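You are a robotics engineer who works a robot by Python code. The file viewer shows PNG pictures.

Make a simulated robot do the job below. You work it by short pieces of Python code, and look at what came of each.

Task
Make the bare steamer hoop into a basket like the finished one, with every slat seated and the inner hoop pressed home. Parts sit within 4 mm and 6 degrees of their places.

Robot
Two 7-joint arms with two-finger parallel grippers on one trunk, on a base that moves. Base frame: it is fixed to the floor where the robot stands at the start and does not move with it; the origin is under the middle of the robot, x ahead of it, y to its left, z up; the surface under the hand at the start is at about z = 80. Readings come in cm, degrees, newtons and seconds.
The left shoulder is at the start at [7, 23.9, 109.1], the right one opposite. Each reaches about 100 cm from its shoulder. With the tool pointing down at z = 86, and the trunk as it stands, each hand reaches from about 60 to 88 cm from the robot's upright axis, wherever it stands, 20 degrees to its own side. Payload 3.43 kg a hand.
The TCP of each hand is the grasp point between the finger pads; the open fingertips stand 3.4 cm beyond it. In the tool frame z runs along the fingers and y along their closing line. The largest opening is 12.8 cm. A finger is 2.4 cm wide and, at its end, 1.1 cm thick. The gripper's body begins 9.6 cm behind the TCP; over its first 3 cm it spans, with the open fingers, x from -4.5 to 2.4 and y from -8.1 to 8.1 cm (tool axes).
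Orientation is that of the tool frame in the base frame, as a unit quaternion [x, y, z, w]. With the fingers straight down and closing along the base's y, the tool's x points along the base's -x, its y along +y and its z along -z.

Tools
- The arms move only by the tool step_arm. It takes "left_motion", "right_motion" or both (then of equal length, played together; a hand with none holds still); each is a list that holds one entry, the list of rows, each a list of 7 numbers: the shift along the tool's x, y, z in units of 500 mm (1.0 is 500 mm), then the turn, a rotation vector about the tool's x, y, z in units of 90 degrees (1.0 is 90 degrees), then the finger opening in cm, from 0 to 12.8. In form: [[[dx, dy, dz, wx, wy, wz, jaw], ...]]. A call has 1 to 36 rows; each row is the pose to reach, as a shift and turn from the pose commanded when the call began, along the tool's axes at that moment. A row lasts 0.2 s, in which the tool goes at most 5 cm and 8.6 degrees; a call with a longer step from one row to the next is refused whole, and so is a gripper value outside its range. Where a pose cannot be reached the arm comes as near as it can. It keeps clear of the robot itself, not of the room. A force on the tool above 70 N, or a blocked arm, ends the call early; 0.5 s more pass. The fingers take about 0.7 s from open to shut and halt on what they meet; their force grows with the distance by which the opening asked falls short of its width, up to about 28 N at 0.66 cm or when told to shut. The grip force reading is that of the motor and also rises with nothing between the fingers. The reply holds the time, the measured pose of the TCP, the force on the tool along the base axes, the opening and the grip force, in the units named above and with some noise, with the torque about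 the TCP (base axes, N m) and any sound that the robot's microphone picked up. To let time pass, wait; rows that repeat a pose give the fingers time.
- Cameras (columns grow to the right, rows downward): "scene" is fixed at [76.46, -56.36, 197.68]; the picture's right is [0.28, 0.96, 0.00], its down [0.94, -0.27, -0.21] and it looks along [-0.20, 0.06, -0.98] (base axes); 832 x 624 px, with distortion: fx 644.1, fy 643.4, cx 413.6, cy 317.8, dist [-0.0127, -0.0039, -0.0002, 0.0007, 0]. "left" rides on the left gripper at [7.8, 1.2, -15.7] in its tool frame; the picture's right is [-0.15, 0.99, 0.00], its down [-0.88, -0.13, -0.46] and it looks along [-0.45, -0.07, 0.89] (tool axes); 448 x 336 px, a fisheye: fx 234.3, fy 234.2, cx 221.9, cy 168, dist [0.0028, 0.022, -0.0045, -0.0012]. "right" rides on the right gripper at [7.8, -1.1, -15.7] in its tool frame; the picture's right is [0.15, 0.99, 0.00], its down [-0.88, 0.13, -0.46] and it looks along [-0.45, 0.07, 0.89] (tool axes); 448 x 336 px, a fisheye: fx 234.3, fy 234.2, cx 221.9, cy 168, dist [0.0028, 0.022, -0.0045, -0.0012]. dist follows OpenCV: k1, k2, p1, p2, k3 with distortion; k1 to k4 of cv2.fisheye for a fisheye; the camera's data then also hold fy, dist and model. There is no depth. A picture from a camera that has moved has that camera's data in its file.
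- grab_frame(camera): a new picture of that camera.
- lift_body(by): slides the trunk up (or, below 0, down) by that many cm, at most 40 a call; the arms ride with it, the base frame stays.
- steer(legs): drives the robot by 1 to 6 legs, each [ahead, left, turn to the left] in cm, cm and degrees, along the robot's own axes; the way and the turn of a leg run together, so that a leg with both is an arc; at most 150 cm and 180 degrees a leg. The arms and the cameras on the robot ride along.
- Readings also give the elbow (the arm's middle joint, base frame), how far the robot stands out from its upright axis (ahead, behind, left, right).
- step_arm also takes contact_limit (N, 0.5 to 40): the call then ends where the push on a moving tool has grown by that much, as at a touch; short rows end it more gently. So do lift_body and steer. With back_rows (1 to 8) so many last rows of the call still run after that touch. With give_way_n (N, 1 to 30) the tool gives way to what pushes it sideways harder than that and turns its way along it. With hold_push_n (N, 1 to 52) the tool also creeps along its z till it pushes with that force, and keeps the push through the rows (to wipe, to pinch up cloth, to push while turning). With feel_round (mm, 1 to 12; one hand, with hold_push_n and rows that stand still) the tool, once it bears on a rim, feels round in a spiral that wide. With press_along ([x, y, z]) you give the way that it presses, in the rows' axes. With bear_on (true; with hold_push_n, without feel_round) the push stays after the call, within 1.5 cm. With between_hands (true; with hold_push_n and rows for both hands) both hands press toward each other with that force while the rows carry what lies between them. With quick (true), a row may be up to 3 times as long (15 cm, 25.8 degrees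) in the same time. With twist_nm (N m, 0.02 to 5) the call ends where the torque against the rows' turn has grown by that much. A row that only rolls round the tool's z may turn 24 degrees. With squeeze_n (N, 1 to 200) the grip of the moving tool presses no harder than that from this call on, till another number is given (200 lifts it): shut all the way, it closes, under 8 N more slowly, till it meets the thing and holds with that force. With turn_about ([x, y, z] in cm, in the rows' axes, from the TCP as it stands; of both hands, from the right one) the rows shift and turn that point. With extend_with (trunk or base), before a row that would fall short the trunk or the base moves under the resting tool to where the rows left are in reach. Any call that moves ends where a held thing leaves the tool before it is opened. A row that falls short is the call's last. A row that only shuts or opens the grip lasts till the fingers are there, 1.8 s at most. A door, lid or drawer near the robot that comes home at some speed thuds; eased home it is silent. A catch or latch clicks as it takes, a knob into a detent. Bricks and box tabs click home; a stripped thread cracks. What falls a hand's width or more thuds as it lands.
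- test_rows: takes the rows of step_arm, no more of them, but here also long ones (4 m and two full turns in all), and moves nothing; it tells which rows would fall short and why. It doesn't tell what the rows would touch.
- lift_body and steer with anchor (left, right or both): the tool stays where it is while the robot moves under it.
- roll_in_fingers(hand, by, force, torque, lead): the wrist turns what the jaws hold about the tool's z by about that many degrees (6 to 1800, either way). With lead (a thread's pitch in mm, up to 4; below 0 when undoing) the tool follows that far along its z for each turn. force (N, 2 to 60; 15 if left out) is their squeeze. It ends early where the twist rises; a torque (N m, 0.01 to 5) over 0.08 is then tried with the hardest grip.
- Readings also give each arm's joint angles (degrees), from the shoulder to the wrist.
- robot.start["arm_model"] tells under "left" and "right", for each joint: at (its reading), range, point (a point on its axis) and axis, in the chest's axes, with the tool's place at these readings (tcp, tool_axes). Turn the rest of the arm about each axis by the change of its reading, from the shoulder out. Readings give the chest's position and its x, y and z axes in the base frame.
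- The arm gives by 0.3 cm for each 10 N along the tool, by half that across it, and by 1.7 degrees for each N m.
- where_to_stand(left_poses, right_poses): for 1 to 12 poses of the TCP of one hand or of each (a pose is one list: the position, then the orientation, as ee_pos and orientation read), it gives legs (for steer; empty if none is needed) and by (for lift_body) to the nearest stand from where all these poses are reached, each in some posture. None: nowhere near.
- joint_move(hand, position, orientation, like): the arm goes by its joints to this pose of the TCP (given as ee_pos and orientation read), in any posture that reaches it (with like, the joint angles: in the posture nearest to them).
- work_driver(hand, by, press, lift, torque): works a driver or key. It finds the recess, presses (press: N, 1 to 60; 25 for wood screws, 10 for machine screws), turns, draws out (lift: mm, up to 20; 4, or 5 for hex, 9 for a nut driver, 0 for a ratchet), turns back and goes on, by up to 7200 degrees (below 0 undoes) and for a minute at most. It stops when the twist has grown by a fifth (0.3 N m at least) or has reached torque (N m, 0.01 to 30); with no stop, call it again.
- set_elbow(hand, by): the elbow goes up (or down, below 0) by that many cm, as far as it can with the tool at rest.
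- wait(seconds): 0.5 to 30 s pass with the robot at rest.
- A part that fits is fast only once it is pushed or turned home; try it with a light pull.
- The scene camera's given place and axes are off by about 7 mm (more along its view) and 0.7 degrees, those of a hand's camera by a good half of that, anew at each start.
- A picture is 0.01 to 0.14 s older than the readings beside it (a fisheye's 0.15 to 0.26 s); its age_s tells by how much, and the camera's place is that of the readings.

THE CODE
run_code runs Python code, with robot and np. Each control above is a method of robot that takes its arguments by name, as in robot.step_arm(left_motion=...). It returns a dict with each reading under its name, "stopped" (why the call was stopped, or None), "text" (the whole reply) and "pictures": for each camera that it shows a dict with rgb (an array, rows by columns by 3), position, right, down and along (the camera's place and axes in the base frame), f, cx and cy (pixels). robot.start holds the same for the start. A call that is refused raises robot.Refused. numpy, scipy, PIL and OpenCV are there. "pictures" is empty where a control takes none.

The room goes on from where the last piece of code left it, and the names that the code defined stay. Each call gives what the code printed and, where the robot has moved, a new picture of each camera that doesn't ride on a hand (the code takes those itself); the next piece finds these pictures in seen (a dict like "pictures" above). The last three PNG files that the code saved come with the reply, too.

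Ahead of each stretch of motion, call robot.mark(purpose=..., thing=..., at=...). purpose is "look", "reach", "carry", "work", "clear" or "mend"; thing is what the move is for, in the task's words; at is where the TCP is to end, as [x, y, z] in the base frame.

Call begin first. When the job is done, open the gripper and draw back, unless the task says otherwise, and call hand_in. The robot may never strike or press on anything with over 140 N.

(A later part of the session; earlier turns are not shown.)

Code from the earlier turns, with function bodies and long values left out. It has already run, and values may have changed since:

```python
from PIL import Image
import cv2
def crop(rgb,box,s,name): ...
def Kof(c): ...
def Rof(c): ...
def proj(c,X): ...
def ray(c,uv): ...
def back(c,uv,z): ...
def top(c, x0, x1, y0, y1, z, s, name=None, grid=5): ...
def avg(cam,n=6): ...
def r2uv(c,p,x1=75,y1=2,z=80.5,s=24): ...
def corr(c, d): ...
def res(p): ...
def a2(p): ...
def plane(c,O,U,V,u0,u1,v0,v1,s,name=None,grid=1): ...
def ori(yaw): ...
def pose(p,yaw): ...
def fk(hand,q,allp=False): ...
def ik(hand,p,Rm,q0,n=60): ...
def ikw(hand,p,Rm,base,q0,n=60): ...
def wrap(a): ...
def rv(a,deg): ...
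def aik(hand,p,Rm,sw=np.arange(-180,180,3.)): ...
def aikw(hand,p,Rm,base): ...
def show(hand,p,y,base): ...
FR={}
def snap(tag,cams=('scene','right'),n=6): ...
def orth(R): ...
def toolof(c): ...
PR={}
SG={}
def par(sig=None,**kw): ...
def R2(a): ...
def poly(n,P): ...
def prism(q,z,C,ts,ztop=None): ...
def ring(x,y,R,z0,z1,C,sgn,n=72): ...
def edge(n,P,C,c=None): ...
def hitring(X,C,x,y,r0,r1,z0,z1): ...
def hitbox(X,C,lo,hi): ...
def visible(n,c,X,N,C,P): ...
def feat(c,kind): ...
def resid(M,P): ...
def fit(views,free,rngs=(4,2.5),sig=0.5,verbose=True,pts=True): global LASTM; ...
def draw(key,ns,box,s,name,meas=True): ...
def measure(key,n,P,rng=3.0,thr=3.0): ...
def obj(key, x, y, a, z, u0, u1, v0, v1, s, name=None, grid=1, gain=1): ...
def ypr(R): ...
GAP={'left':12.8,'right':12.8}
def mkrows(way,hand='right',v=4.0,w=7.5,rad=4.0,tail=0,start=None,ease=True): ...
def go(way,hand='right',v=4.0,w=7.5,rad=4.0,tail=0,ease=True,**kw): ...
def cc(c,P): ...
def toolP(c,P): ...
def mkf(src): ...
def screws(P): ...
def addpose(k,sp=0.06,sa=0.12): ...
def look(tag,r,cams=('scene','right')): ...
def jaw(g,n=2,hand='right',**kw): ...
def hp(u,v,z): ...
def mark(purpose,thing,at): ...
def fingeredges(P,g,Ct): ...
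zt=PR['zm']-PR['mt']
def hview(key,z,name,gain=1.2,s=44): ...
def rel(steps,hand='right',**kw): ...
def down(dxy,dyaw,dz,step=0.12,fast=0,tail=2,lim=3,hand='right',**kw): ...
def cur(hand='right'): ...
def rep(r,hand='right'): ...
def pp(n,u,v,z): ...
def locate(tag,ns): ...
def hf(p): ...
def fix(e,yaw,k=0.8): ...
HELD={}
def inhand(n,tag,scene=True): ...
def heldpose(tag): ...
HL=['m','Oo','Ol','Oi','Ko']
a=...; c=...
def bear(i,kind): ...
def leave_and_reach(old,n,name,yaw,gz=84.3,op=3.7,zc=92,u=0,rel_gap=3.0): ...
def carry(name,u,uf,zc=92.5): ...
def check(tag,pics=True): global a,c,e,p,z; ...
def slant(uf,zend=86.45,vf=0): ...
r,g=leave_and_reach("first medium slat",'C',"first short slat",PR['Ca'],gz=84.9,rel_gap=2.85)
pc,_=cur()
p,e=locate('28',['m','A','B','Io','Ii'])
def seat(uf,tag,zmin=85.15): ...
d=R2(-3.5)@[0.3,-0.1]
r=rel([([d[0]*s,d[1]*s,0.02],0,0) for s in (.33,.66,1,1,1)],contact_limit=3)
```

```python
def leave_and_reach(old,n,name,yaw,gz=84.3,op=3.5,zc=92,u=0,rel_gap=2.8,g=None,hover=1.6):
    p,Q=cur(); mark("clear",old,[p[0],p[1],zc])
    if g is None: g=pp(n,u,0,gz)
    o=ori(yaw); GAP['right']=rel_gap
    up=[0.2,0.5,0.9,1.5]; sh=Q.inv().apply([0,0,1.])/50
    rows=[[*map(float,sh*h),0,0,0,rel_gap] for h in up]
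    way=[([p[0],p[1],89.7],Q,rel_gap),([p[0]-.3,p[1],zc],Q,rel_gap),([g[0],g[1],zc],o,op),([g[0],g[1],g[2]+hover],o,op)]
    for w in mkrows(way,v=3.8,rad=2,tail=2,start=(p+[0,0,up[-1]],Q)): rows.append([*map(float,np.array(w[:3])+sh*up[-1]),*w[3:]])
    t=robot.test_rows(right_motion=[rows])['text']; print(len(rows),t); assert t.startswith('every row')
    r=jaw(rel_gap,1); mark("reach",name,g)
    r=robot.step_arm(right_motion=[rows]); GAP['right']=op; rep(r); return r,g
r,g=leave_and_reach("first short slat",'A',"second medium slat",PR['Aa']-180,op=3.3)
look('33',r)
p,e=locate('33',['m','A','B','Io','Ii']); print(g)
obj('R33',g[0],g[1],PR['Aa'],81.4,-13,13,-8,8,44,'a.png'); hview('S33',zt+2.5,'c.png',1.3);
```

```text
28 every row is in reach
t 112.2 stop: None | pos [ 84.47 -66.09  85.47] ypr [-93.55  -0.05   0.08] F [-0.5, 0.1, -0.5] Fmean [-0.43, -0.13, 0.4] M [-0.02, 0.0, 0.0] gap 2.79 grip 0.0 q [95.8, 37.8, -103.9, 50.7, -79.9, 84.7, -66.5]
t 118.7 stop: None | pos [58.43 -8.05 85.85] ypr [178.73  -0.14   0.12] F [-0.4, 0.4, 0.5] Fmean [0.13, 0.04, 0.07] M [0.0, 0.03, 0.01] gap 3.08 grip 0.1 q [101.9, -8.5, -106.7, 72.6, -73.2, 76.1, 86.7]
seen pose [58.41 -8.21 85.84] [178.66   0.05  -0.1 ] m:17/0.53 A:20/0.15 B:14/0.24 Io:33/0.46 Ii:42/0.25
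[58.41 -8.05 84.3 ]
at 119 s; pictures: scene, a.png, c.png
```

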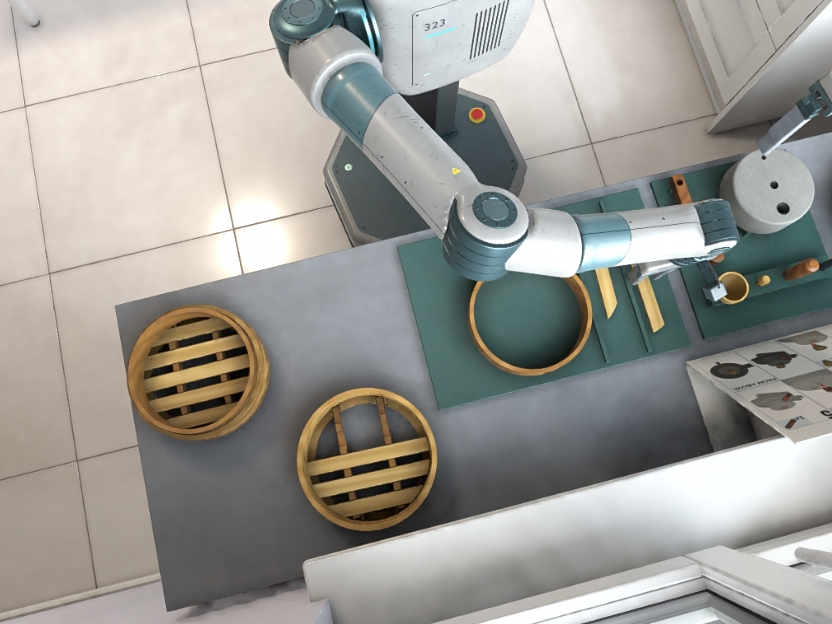

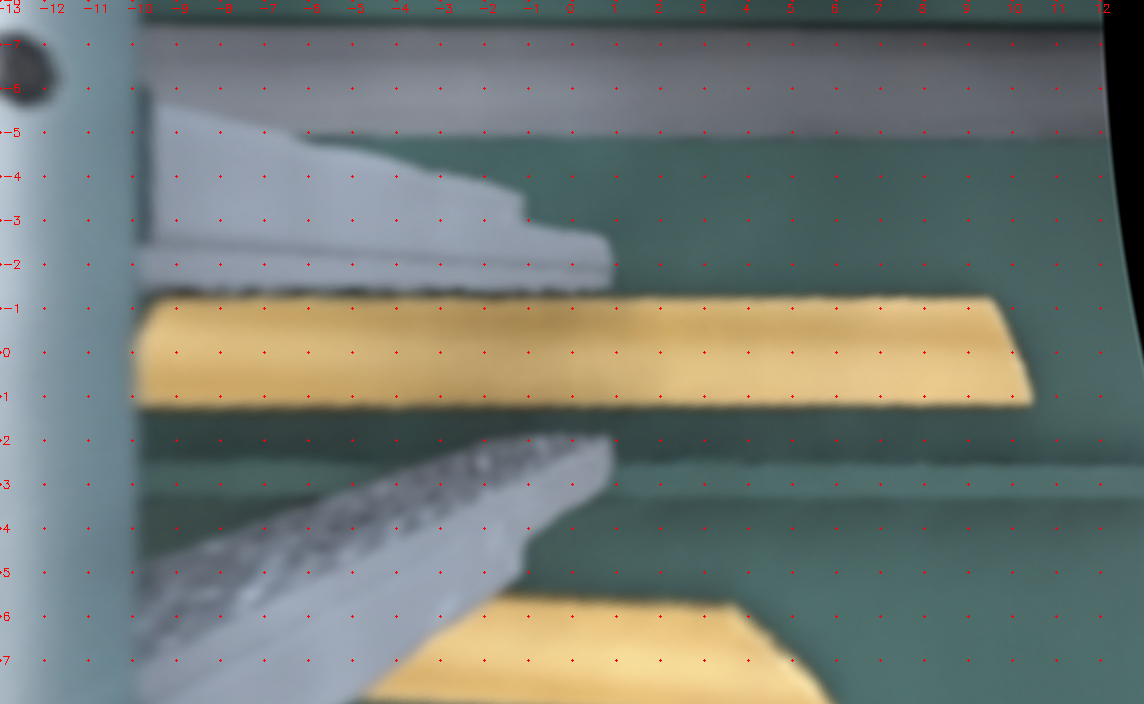

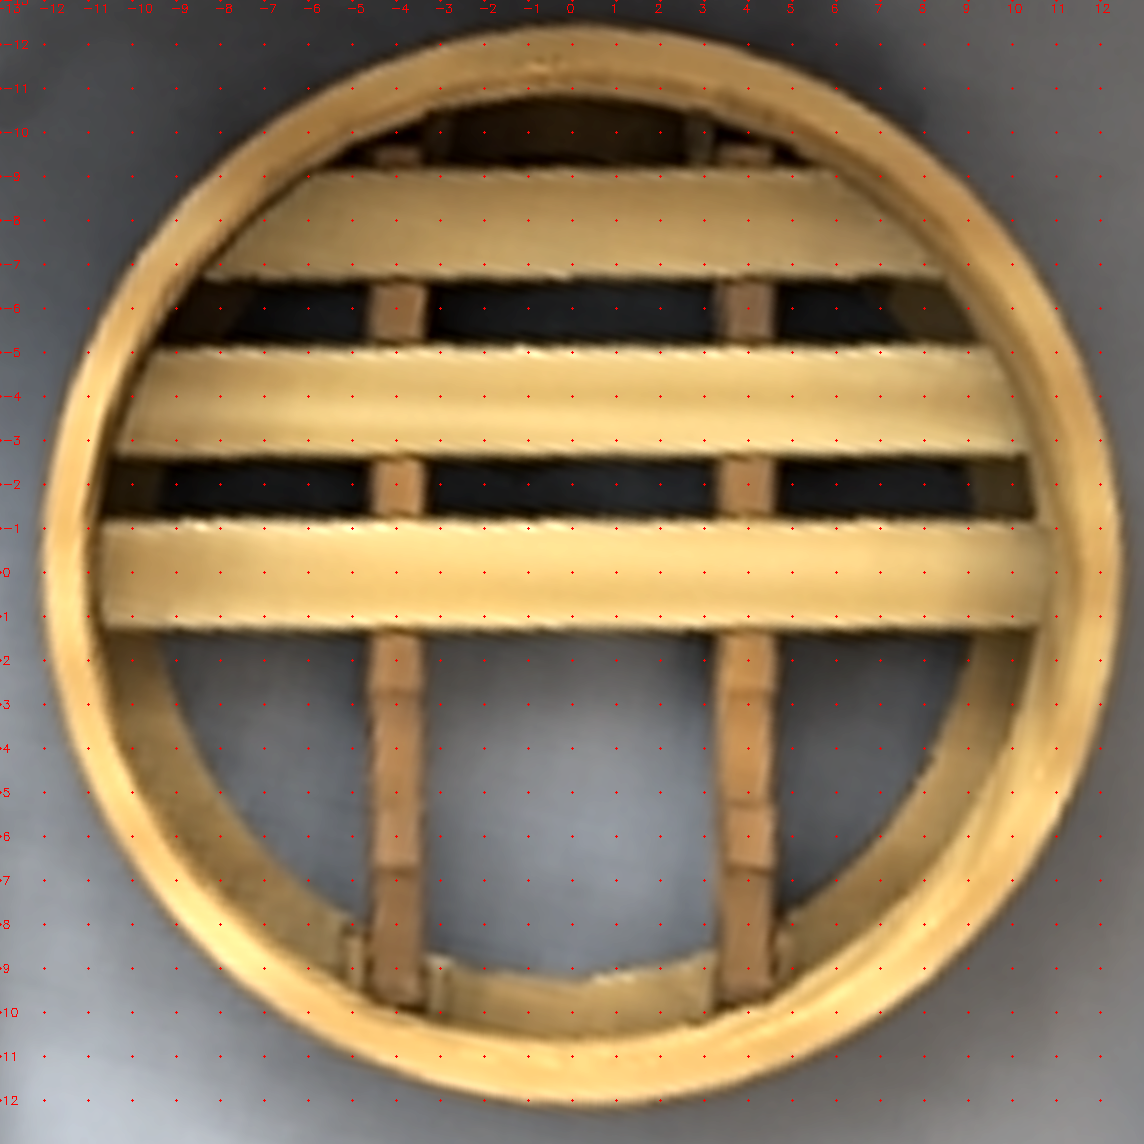

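```python
def refit_hoop(tag):
    for k in 'xy': SG['O'+k]=(PR['O'+k],0.5)
    fit({'S'+tag:['Oo']},['Ox','Oy'],rngs=(4,2),pts=False,verbose=False); return np.array([PR['Ox'],PR['Oy']])
O0=np.array([PR['Ox'],PR['Oy']])
bias=np.mean([refit_hoop(t) for t in ('10','15','22','27')],0)-O0; print('bias',bias)
def update_hoop(tag):
    o=refit_hoop(tag)-bias; PR['Ox'],PR['Oy']=o; print('hoop at',o,'moved',o-O0)
update_hoop('33')
import matplotlib; matplotlib.use('Agg')
```

```text
bias [0.01 0.01]
hoop at [ 76.39 -65.48] moved [0.15 0.  ]
Traceback (most recent call last):
  File "code47", line 10, in <module>
    import matplotlib; matplotlib.use('Agg')
    ^^^^^^^^^^^^^^^^^
ModuleNotFoundError: No module named 'matplotlib'
at 119 s; pictures: none, as the robot has not moved
```

```python
def strip(key,n,z,u0,u1,v0=-4.5,v1=2,s=160):
    R=R2(PR[n+'a']); im=plane(cc(FR[key],PR),[PR[n+'x'],PR[n+'y'],z],[*R[:,1],0],[*R[:,0],0],v0,v1,u0,u1,s,None,0).astype(float).mean(0)
    out=np.full((200,len(im),3),255,np.uint8); out[:70]=np.clip(im*1.5,0,255)
    gch=im[:,1]; cv2.polylines(out,[np.c_[np.arange(len(im)),np.clip(215-gch*.9,72,199)].astype(np.int32)],False,(0,0,0),1)
    for v in np.arange(v0,v1,.5):
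        q=int((v-v0)*s); cv2.line(out,(q,60),(q,199),(255,150,150),1); cv2.putText(out,'%g'%v,(q+2,85),0,.45,(255,0,0),1)
    cv2.putText(out,key,(5,20),0,.6,(255,255,255),1); return out
Image.fromarray(np.vstack([strip('R33','A',81.66,2,5),strip('R33','A',81.66,6,9),strip('R27','A',81.66,-9,-6),strip('R28','A',81.66,-9,-6),strip('L0','A',81.66,-3,3),strip('S22','A',81.66,-3,3)])).save('a.png')
Image.fromarray(np.vstack([strip(k,'B',81.66,-1,1,-6,6,100) for k in ('R11','R27','L0','S22')])).save('b.png')
```

```text
at 119 s; pictures: a.png, b.png
```

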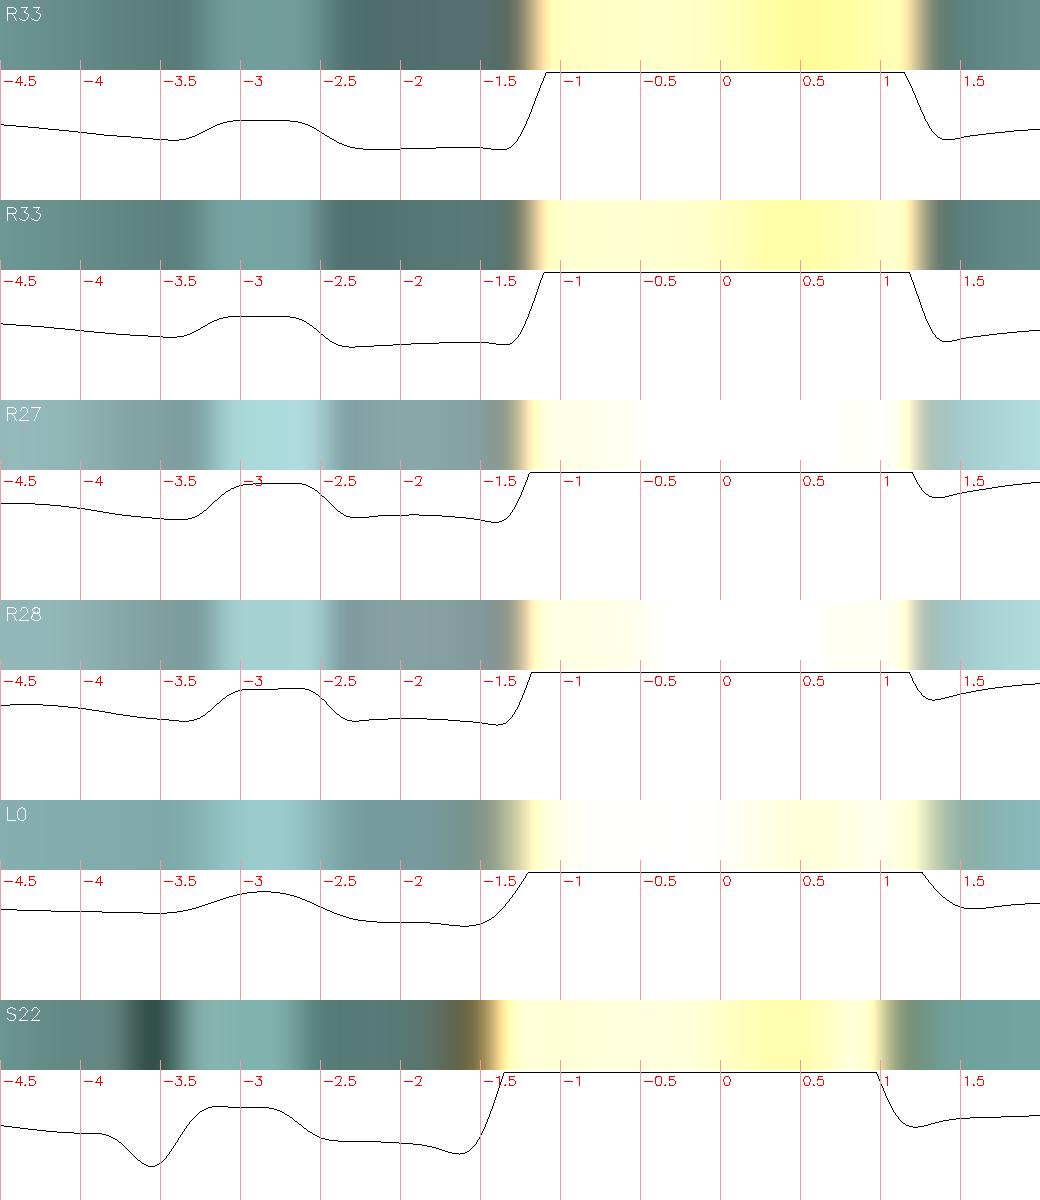

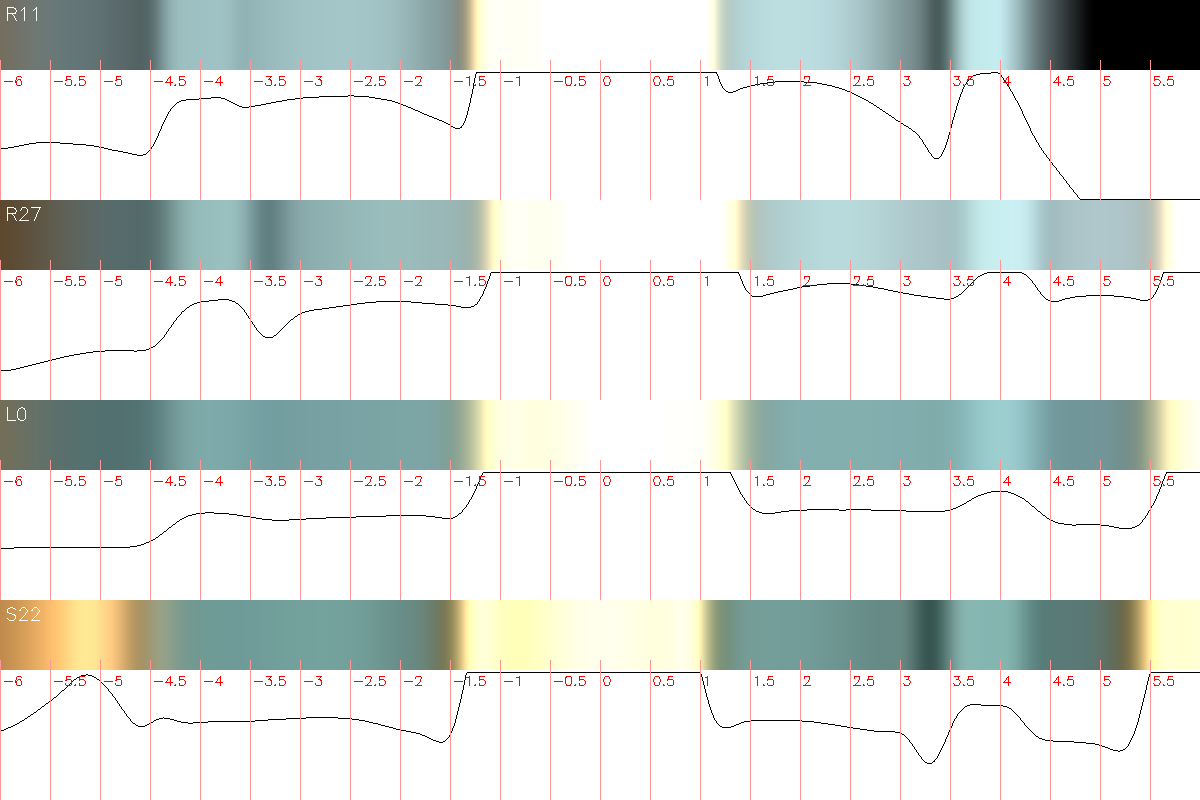

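```python
def pf(n,p): return R2(PR[n+'a']).T@(np.array(p[:2])-[PR[n+'x'],PR[n+'y']])
q=pf('A',p); print(q)
r=down(R2(PR['Aa'])@[-q[0],0.31-q[1]],0,cur()[0][2]-84.9,step=0.12,fast=0.45,tail=2,lim=2.5)
look('34',r); p,e=locate('34',['m','A','B','Io','Ii']); q=pf('A',p); print(q)
crop(FR['R34']['rgb'],(180,90,290,180),10,'a.png')
```

```text
[ 0.   -0.16]
t 120.5 stop: None | pos [58.47 -7.57 84.82] ypr [178.76  -0.15   0.1 ] F [-0.5, -0.7, -0.1] Fmean [0.26, -0.19, -0.24] M [0.02, 0.01, 0.01] gap 3.08 grip 0.1 q [101.0, -9.3, -107.2, 71.5, -73.7, 75.7, 86.6]
seen pose [58.43 -7.76 84.88] [178.66  -0.04  -0.1 ] m:15/0.68 A:20/0.19 B:15/0.29 Io:33/0.44 Ii:31/0.31
[0.01 0.29]
at 121 s; pictures: scene, a.png
```

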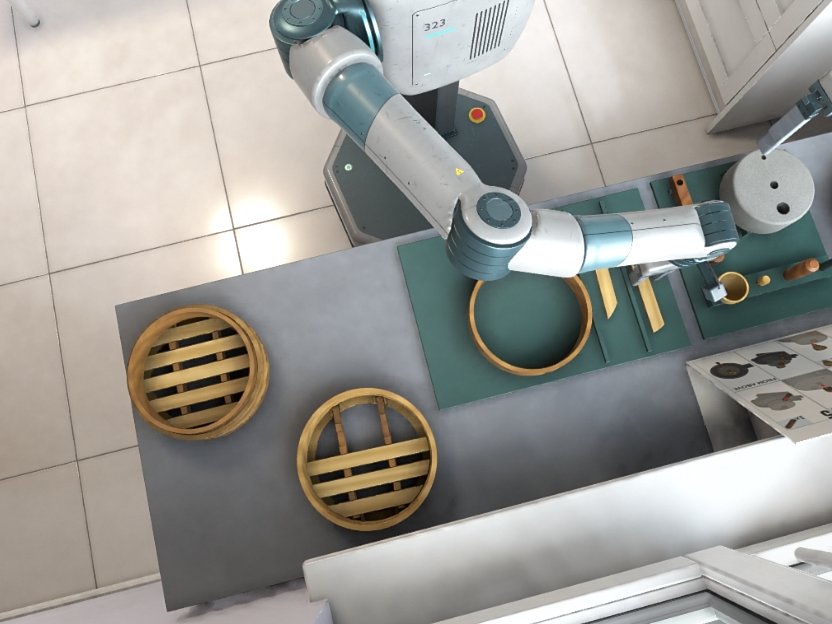

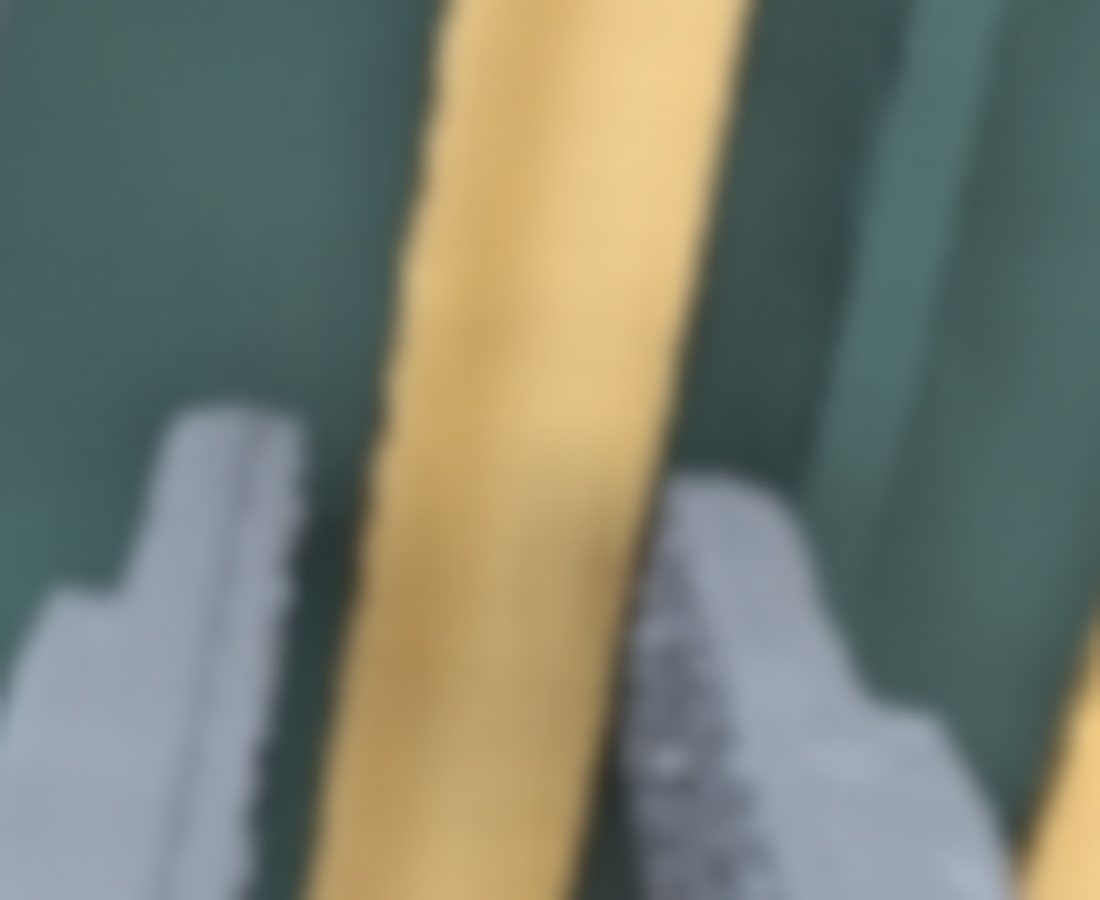

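```python
d=R2(PR['Aa'])@[0,-0.09]
r=rel([([d[0],d[1],-h],0,3.08) for h in np.arange(0.02,0.95,0.1)],contact_limit=2.5)
assert abs(cur()[0][2]-84.27)<0.15
r=jaw(0)
look('35',r); p,e=locate('35',['m','B','Io','Ii']); inhand('A','35')
assert 2.1<r['right_finger_gap']<2.7
r=carry("second medium slat",-3.2,-4); check('36')
```

```text
t 123.3 stop: stopped in row 10 (right hand): the force on the tool changed by as much as was asked; the commanded pose now lies on the row's line, as far along as the tool got | pos [58.53 -7.62 84.21] ypr [178.76  -0.08   0.  ] F [0.0, 0.7, 0.5] Fmean None M [-0.02, 0.03, 0.01] gap 3.08 grip 0.1 q [100.4, -9.3, -107.5, 71.4, -74.0, 75.3, 86.4]
t 124.0 stop: None | pos [58.48 -7.75 84.22] ypr [178.77  -0.1    0.01] F [0.6, -0.9, 0.2] Fmean [0.27, -0.17, 0.73] M [-0.02, -0.03, 0.0] gap 2.3 grip 27.8 q [100.4, -9.2, -107.5, 71.6, -74.0, 75.3, 86.6]
seen pose [58.49 -7.97 84.15] [178.6    0.04  -0.28] m:16/0.50 B:16/0.37 Io:31/0.51 Ii:29/0.31
Ax=58.42(0.03)  Ay=-7.96(0.02)  Aa=-1.31(0.18)
R35 A:15/0.12
in tool [-0.07 -0.02  3.27] yaw off 0.08919488265328823
t 129.8 stop: None | pos [ 73.03 -64.98  89.74] ypr [-93.57  -0.02  -0.1 ] F [-0.8, 0.0, -0.7] Fmean [0.02, 0.2, -0.36] M [0.0, 0.0, 0.01] gap 2.3 grip 28.2 q [102.2, 53.0, -102.5, 85.7, -82.6, 87.8, -46.4]
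seen pose [ 73.05 -65.17  89.73] [-93.64   0.12  -0.13] m:4/0.09 Oo:52/0.12 Ol:19/0.57
slat in hoop frame [-3.38  0.02] bottom z 86.45 yaw off -0.05
at 130 s; pictures: scene, a.png, c.png
```

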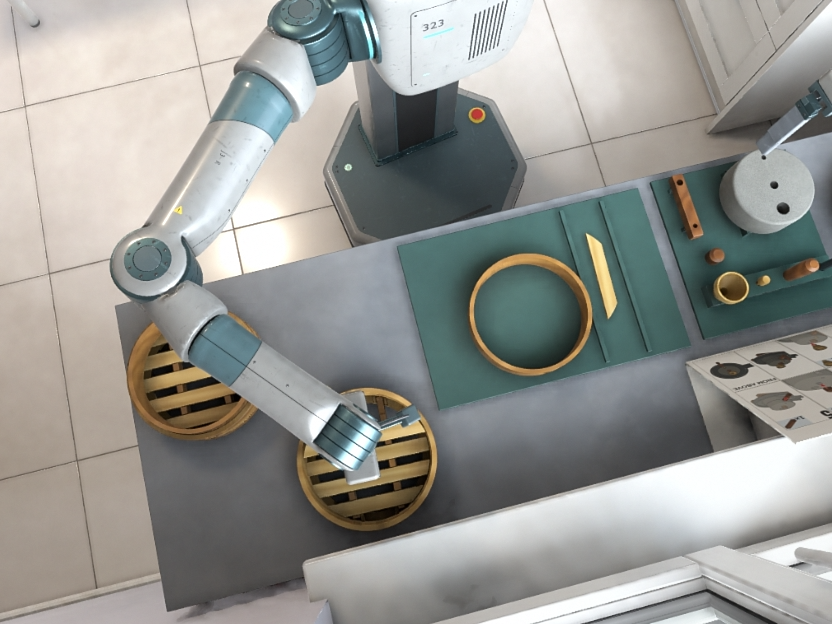

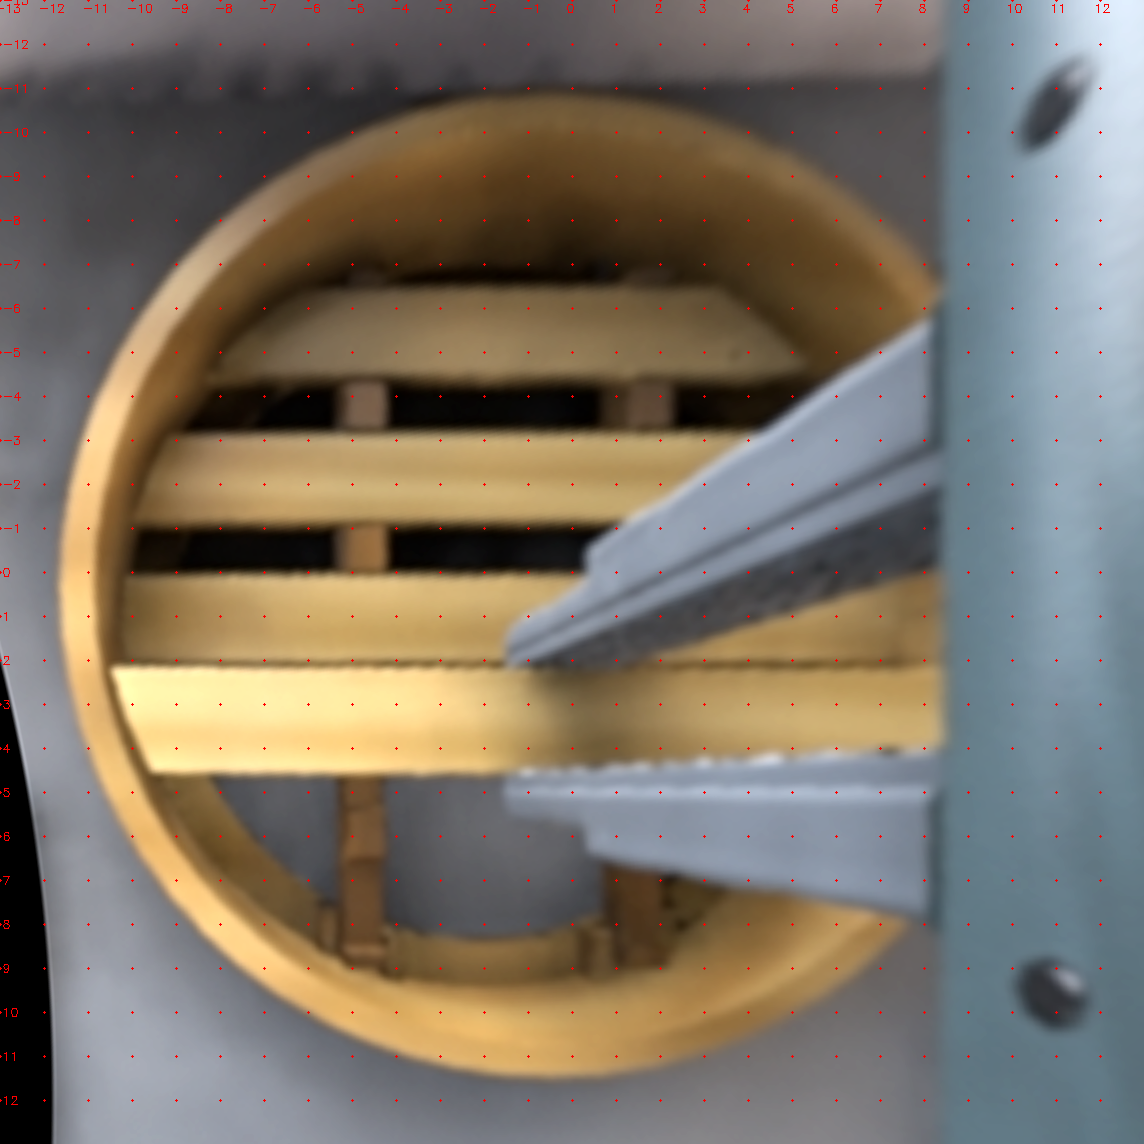

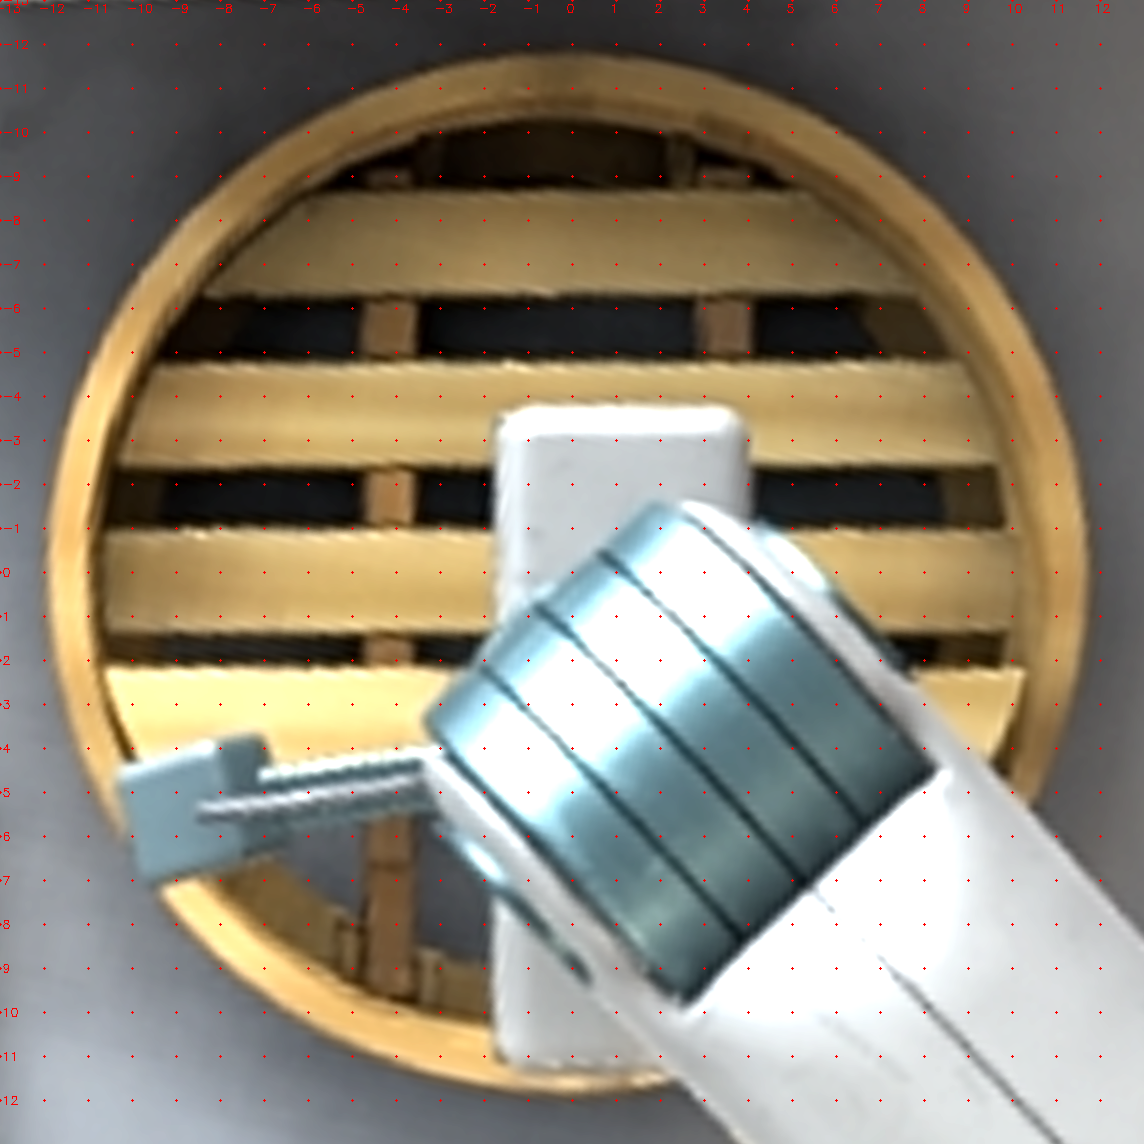

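```python
HELD['t']=np.array([0.0,-0.01,3.36]); c,z,a=heldpose('36')
r=slant(-4.06,zend=86.45,vf=-0.04); check('37',r['stopped'] is not None)
if r['stopped'] is None: r=seat(-4.12,'38')
```

```text
slat in hoop frame [-3.37  0.1 ] bottom z 86.37 yaw off -0.05
t 132.4 stop: None | pos [ 72.45 -65.14  86.51] ypr [-93.55   0.04  -0.05] F [0.0, -0.6, 0.4] Fmean [0.02, 0.26, -0.22] M [0.0, 0.0, -0.02] gap 2.3 grip 27.7 q [100.6, 53.8, -104.7, 87.5, -83.6, 84.1, -45.7]
seen pose [ 72.41 -65.13  86.52] [-93.58   0.11  -0.21] m:1/0.09 Oo:47/0.20 Ol:18/0.47
slat in hoop frame [-4.01  0.09] bottom z 83.16 yaw off 0.01
t 133.4 stop: None | pos [ 72.41 -65.1   86.33] ypr [-93.61   0.01  -0.05] F [0.0, -0.4, -1.3] Fmean [-0.21, 0.21, -0.26] M [-0.02, -0.01, 0.02] gap 2.3 grip 27.9 q [100.4, 53.9, -104.7, 87.8, -83.7, 83.9, -45.5]
seen pose [ 72.28 -65.21  86.3 ] [-93.65   0.13  -0.26] m:1/0.02 Oo:46/0.18 Ol:19/0.56
slat in hoop frame [-4.14  0.  ] bottom z 82.94 yaw off -0.06
t 136.0 stop: stopped in row 11 (right hand): the force on the tool changed by as much as was asked; the commanded pose now lies on the row's line, as far along as the tool got | pos [ 72.36 -65.24  85.61] ypr [-93.5   -0.1    0.22] F [1.1, -0.8, 0.1] Fmean None M [0.05, -0.02, 0.03] gap 2.3 grip 27.9 q [99.7, 54.1, -104.6, 87.8, -84.1, 83.1, -45.6]
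seen pose [ 72.34 -65.25  85.61] [-93.52  -0.13   0.09] Oo:45/0.21 Ol:18/0.50
slat in hoop frame [-4.06 -0.01] bottom z 82.25 yaw off 0.07
at 136 s; pictures: scene, a.png, c.png
```

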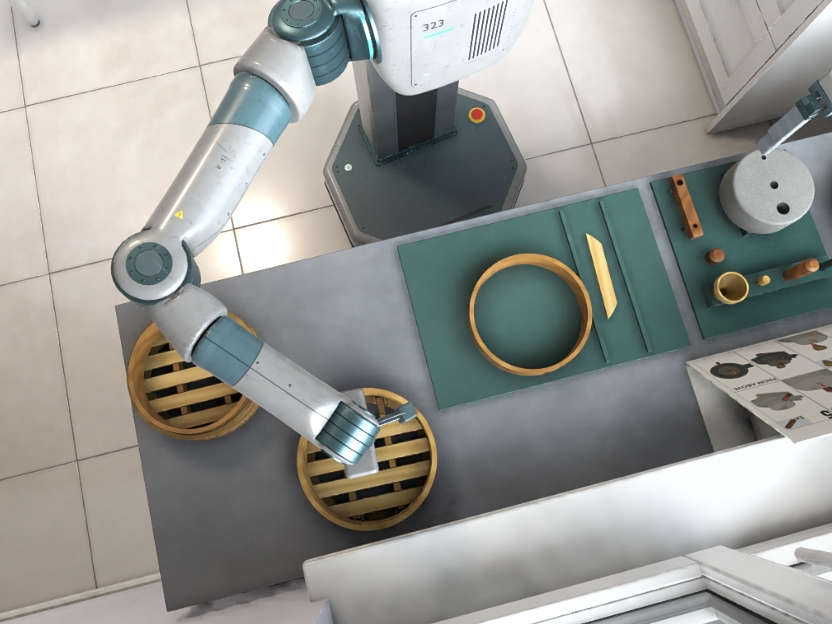

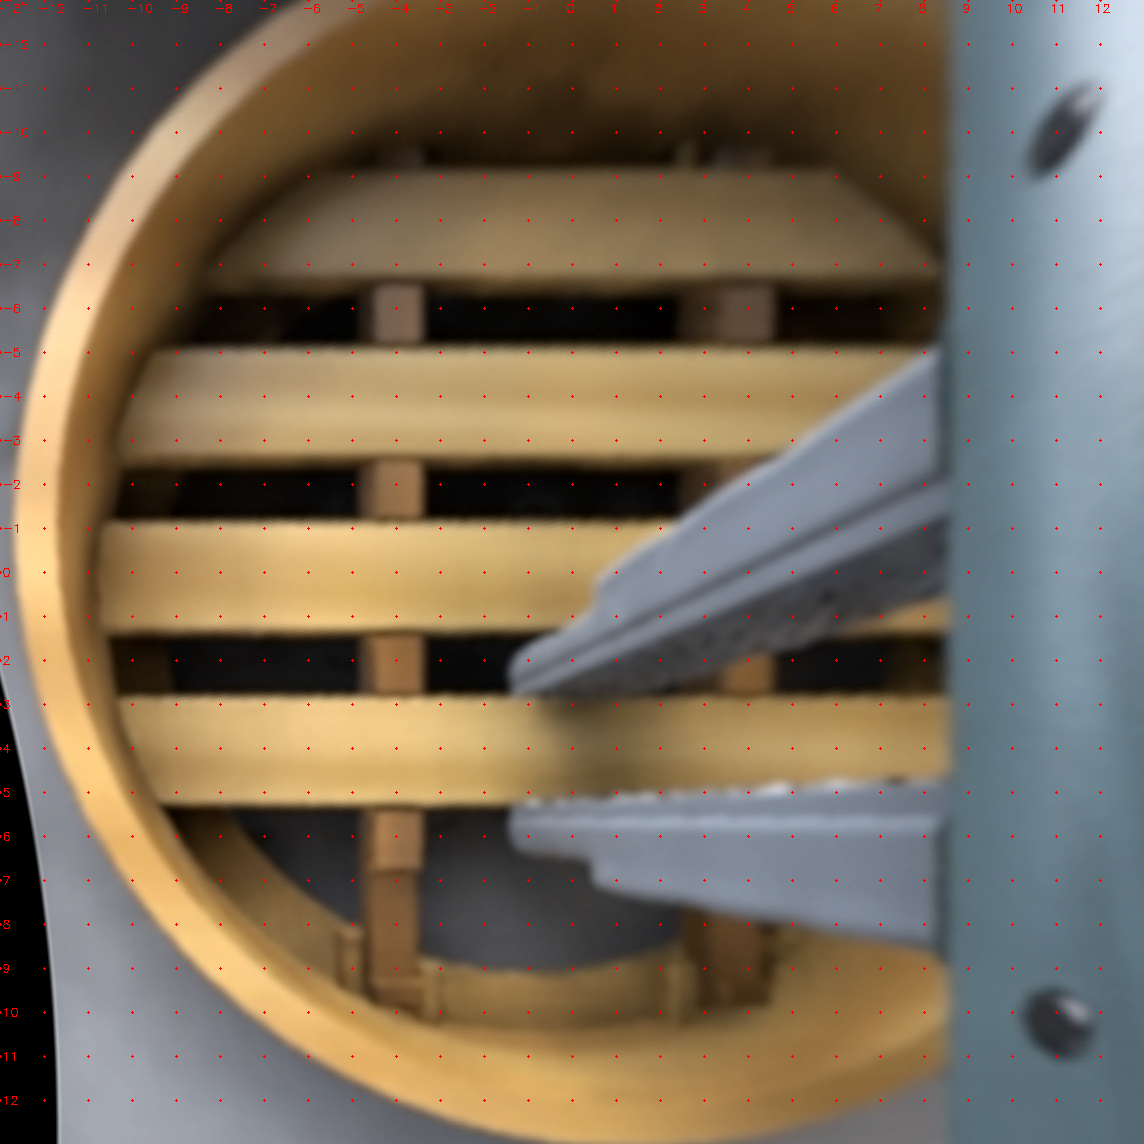

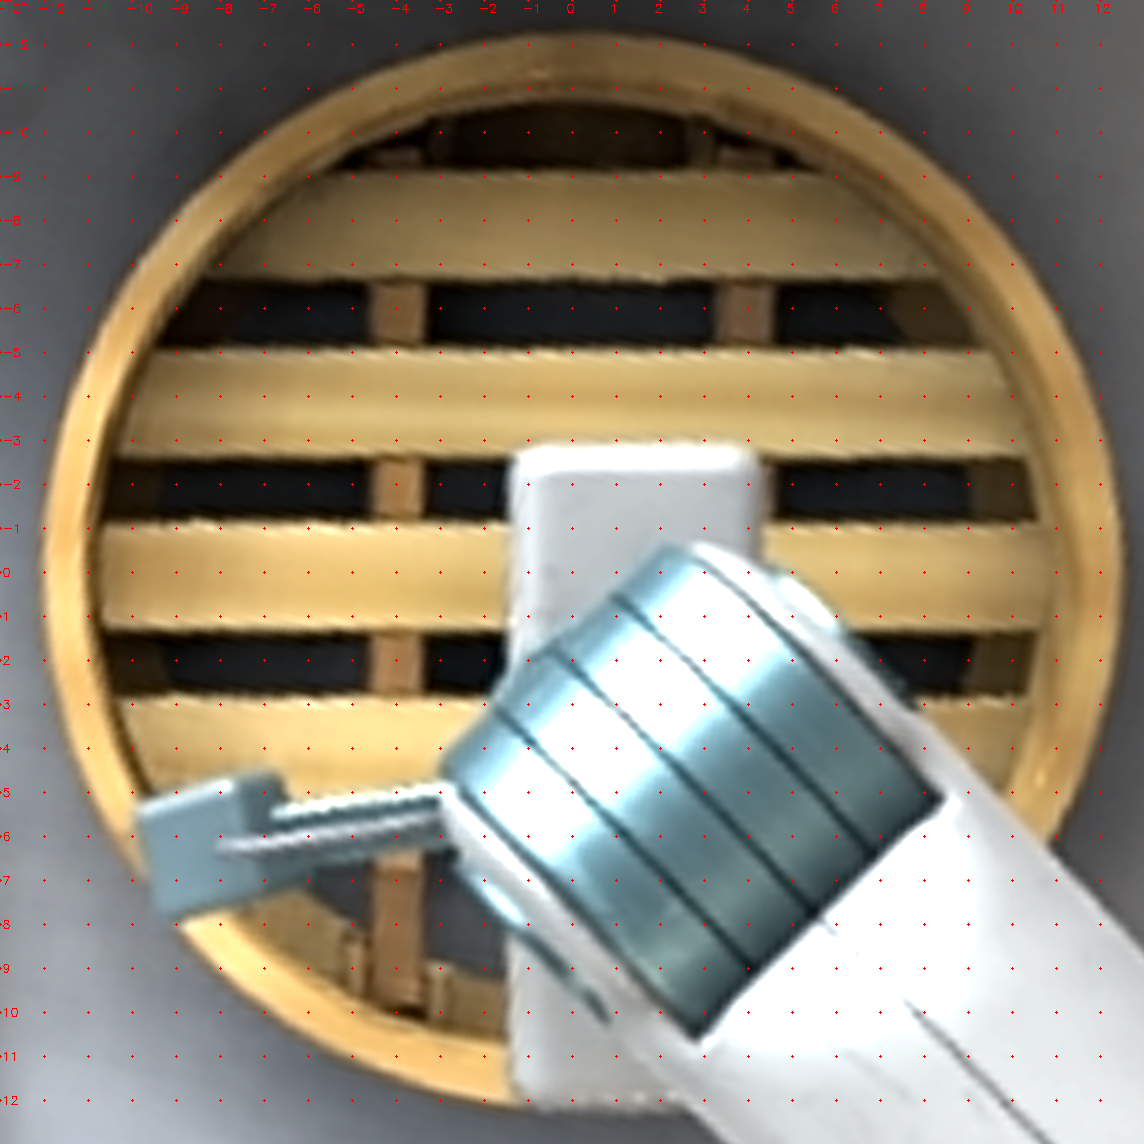

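```python
d=R2(-3.5)@[0.14,0]
r=rel([([d[0]*s,d[1]*s,0.0],0,0) for s in (.5,1)])
_jaw=jaw
def jaw(g,n=2,hand='right',**kw):
    r=_jaw(g,n,hand,**kw)
    if g>0: look('rel',r)
    return r
r,g=leave_and_reach("second medium slat",'B',"second short slat",PR['Ba']-180,op=3.5,rel_gap=2.75)
locate('rel',HL); hview('Srel',zt+2.5,'b.png',1.2)
look('39',r)
p,e=locate('39',['m','B','Io','Ii']); print(g,pf('B',p)); update_hoop('39')
obj('R39',g[0],g[1],PR['Ba'],81.4,-13,13,-8,8,44,'a.png'); hview('S39',zt+2.5,'c.png',1.2);
```

```text
t 136.7 stop: None | pos [ 72.39 -65.25  85.64] ypr [-93.5   -0.05   0.16] F [0.3, 0.1, 0.6] Fmean None M [0.01, 0.04, 0.02] gap 2.3 grip 27.9 q [99.7, 54.0, -104.6, 87.6, -84.1, 83.2, -45.7]
25 every row is in reach
t 137.4 stop: None | pos [ 72.44 -65.19  85.7 ] ypr [-93.5    0.01   0.19] F [-0.8, -0.1, 0.3] Fmean [-0.6, -0.13, 0.3] M [0.01, 0.0, -0.01] gap 2.79 grip 0.1 q [99.6, 53.9, -104.6, 87.5, -84.0, 83.2, -45.7]
t 143.2 stop: None | pos [ 56.22 -14.76  86.01] ypr [175.57   0.01  -0.23] F [-0.4, -0.1, 0.2] Fmean [-0.13, 0.04, -0.2] M [0.0, -0.01, 0.0] gap 3.38 grip 0.0 q [103.3, 0.9, -106.4, 88.8, -76.0, 74.6, 96.6]
seen pose [ 72.42 -65.23  85.62] [-93.51   0.05   0.09] Oo:46/0.22 Ol:19/0.44
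seen pose [ 56.2  -14.87  86.02] [175.48   0.21  -0.25] m:15/0.36 B:25/0.16 Io:44/0.51 Ii:67/0.21
[ 55.91 -14.83  84.3 ] [ 0.29 -0.02]
hoop at [ 76.39 -65.48] moved [0.15 0.  ]
at 143 s; pictures: scene, b.png, a.png, c.png
```

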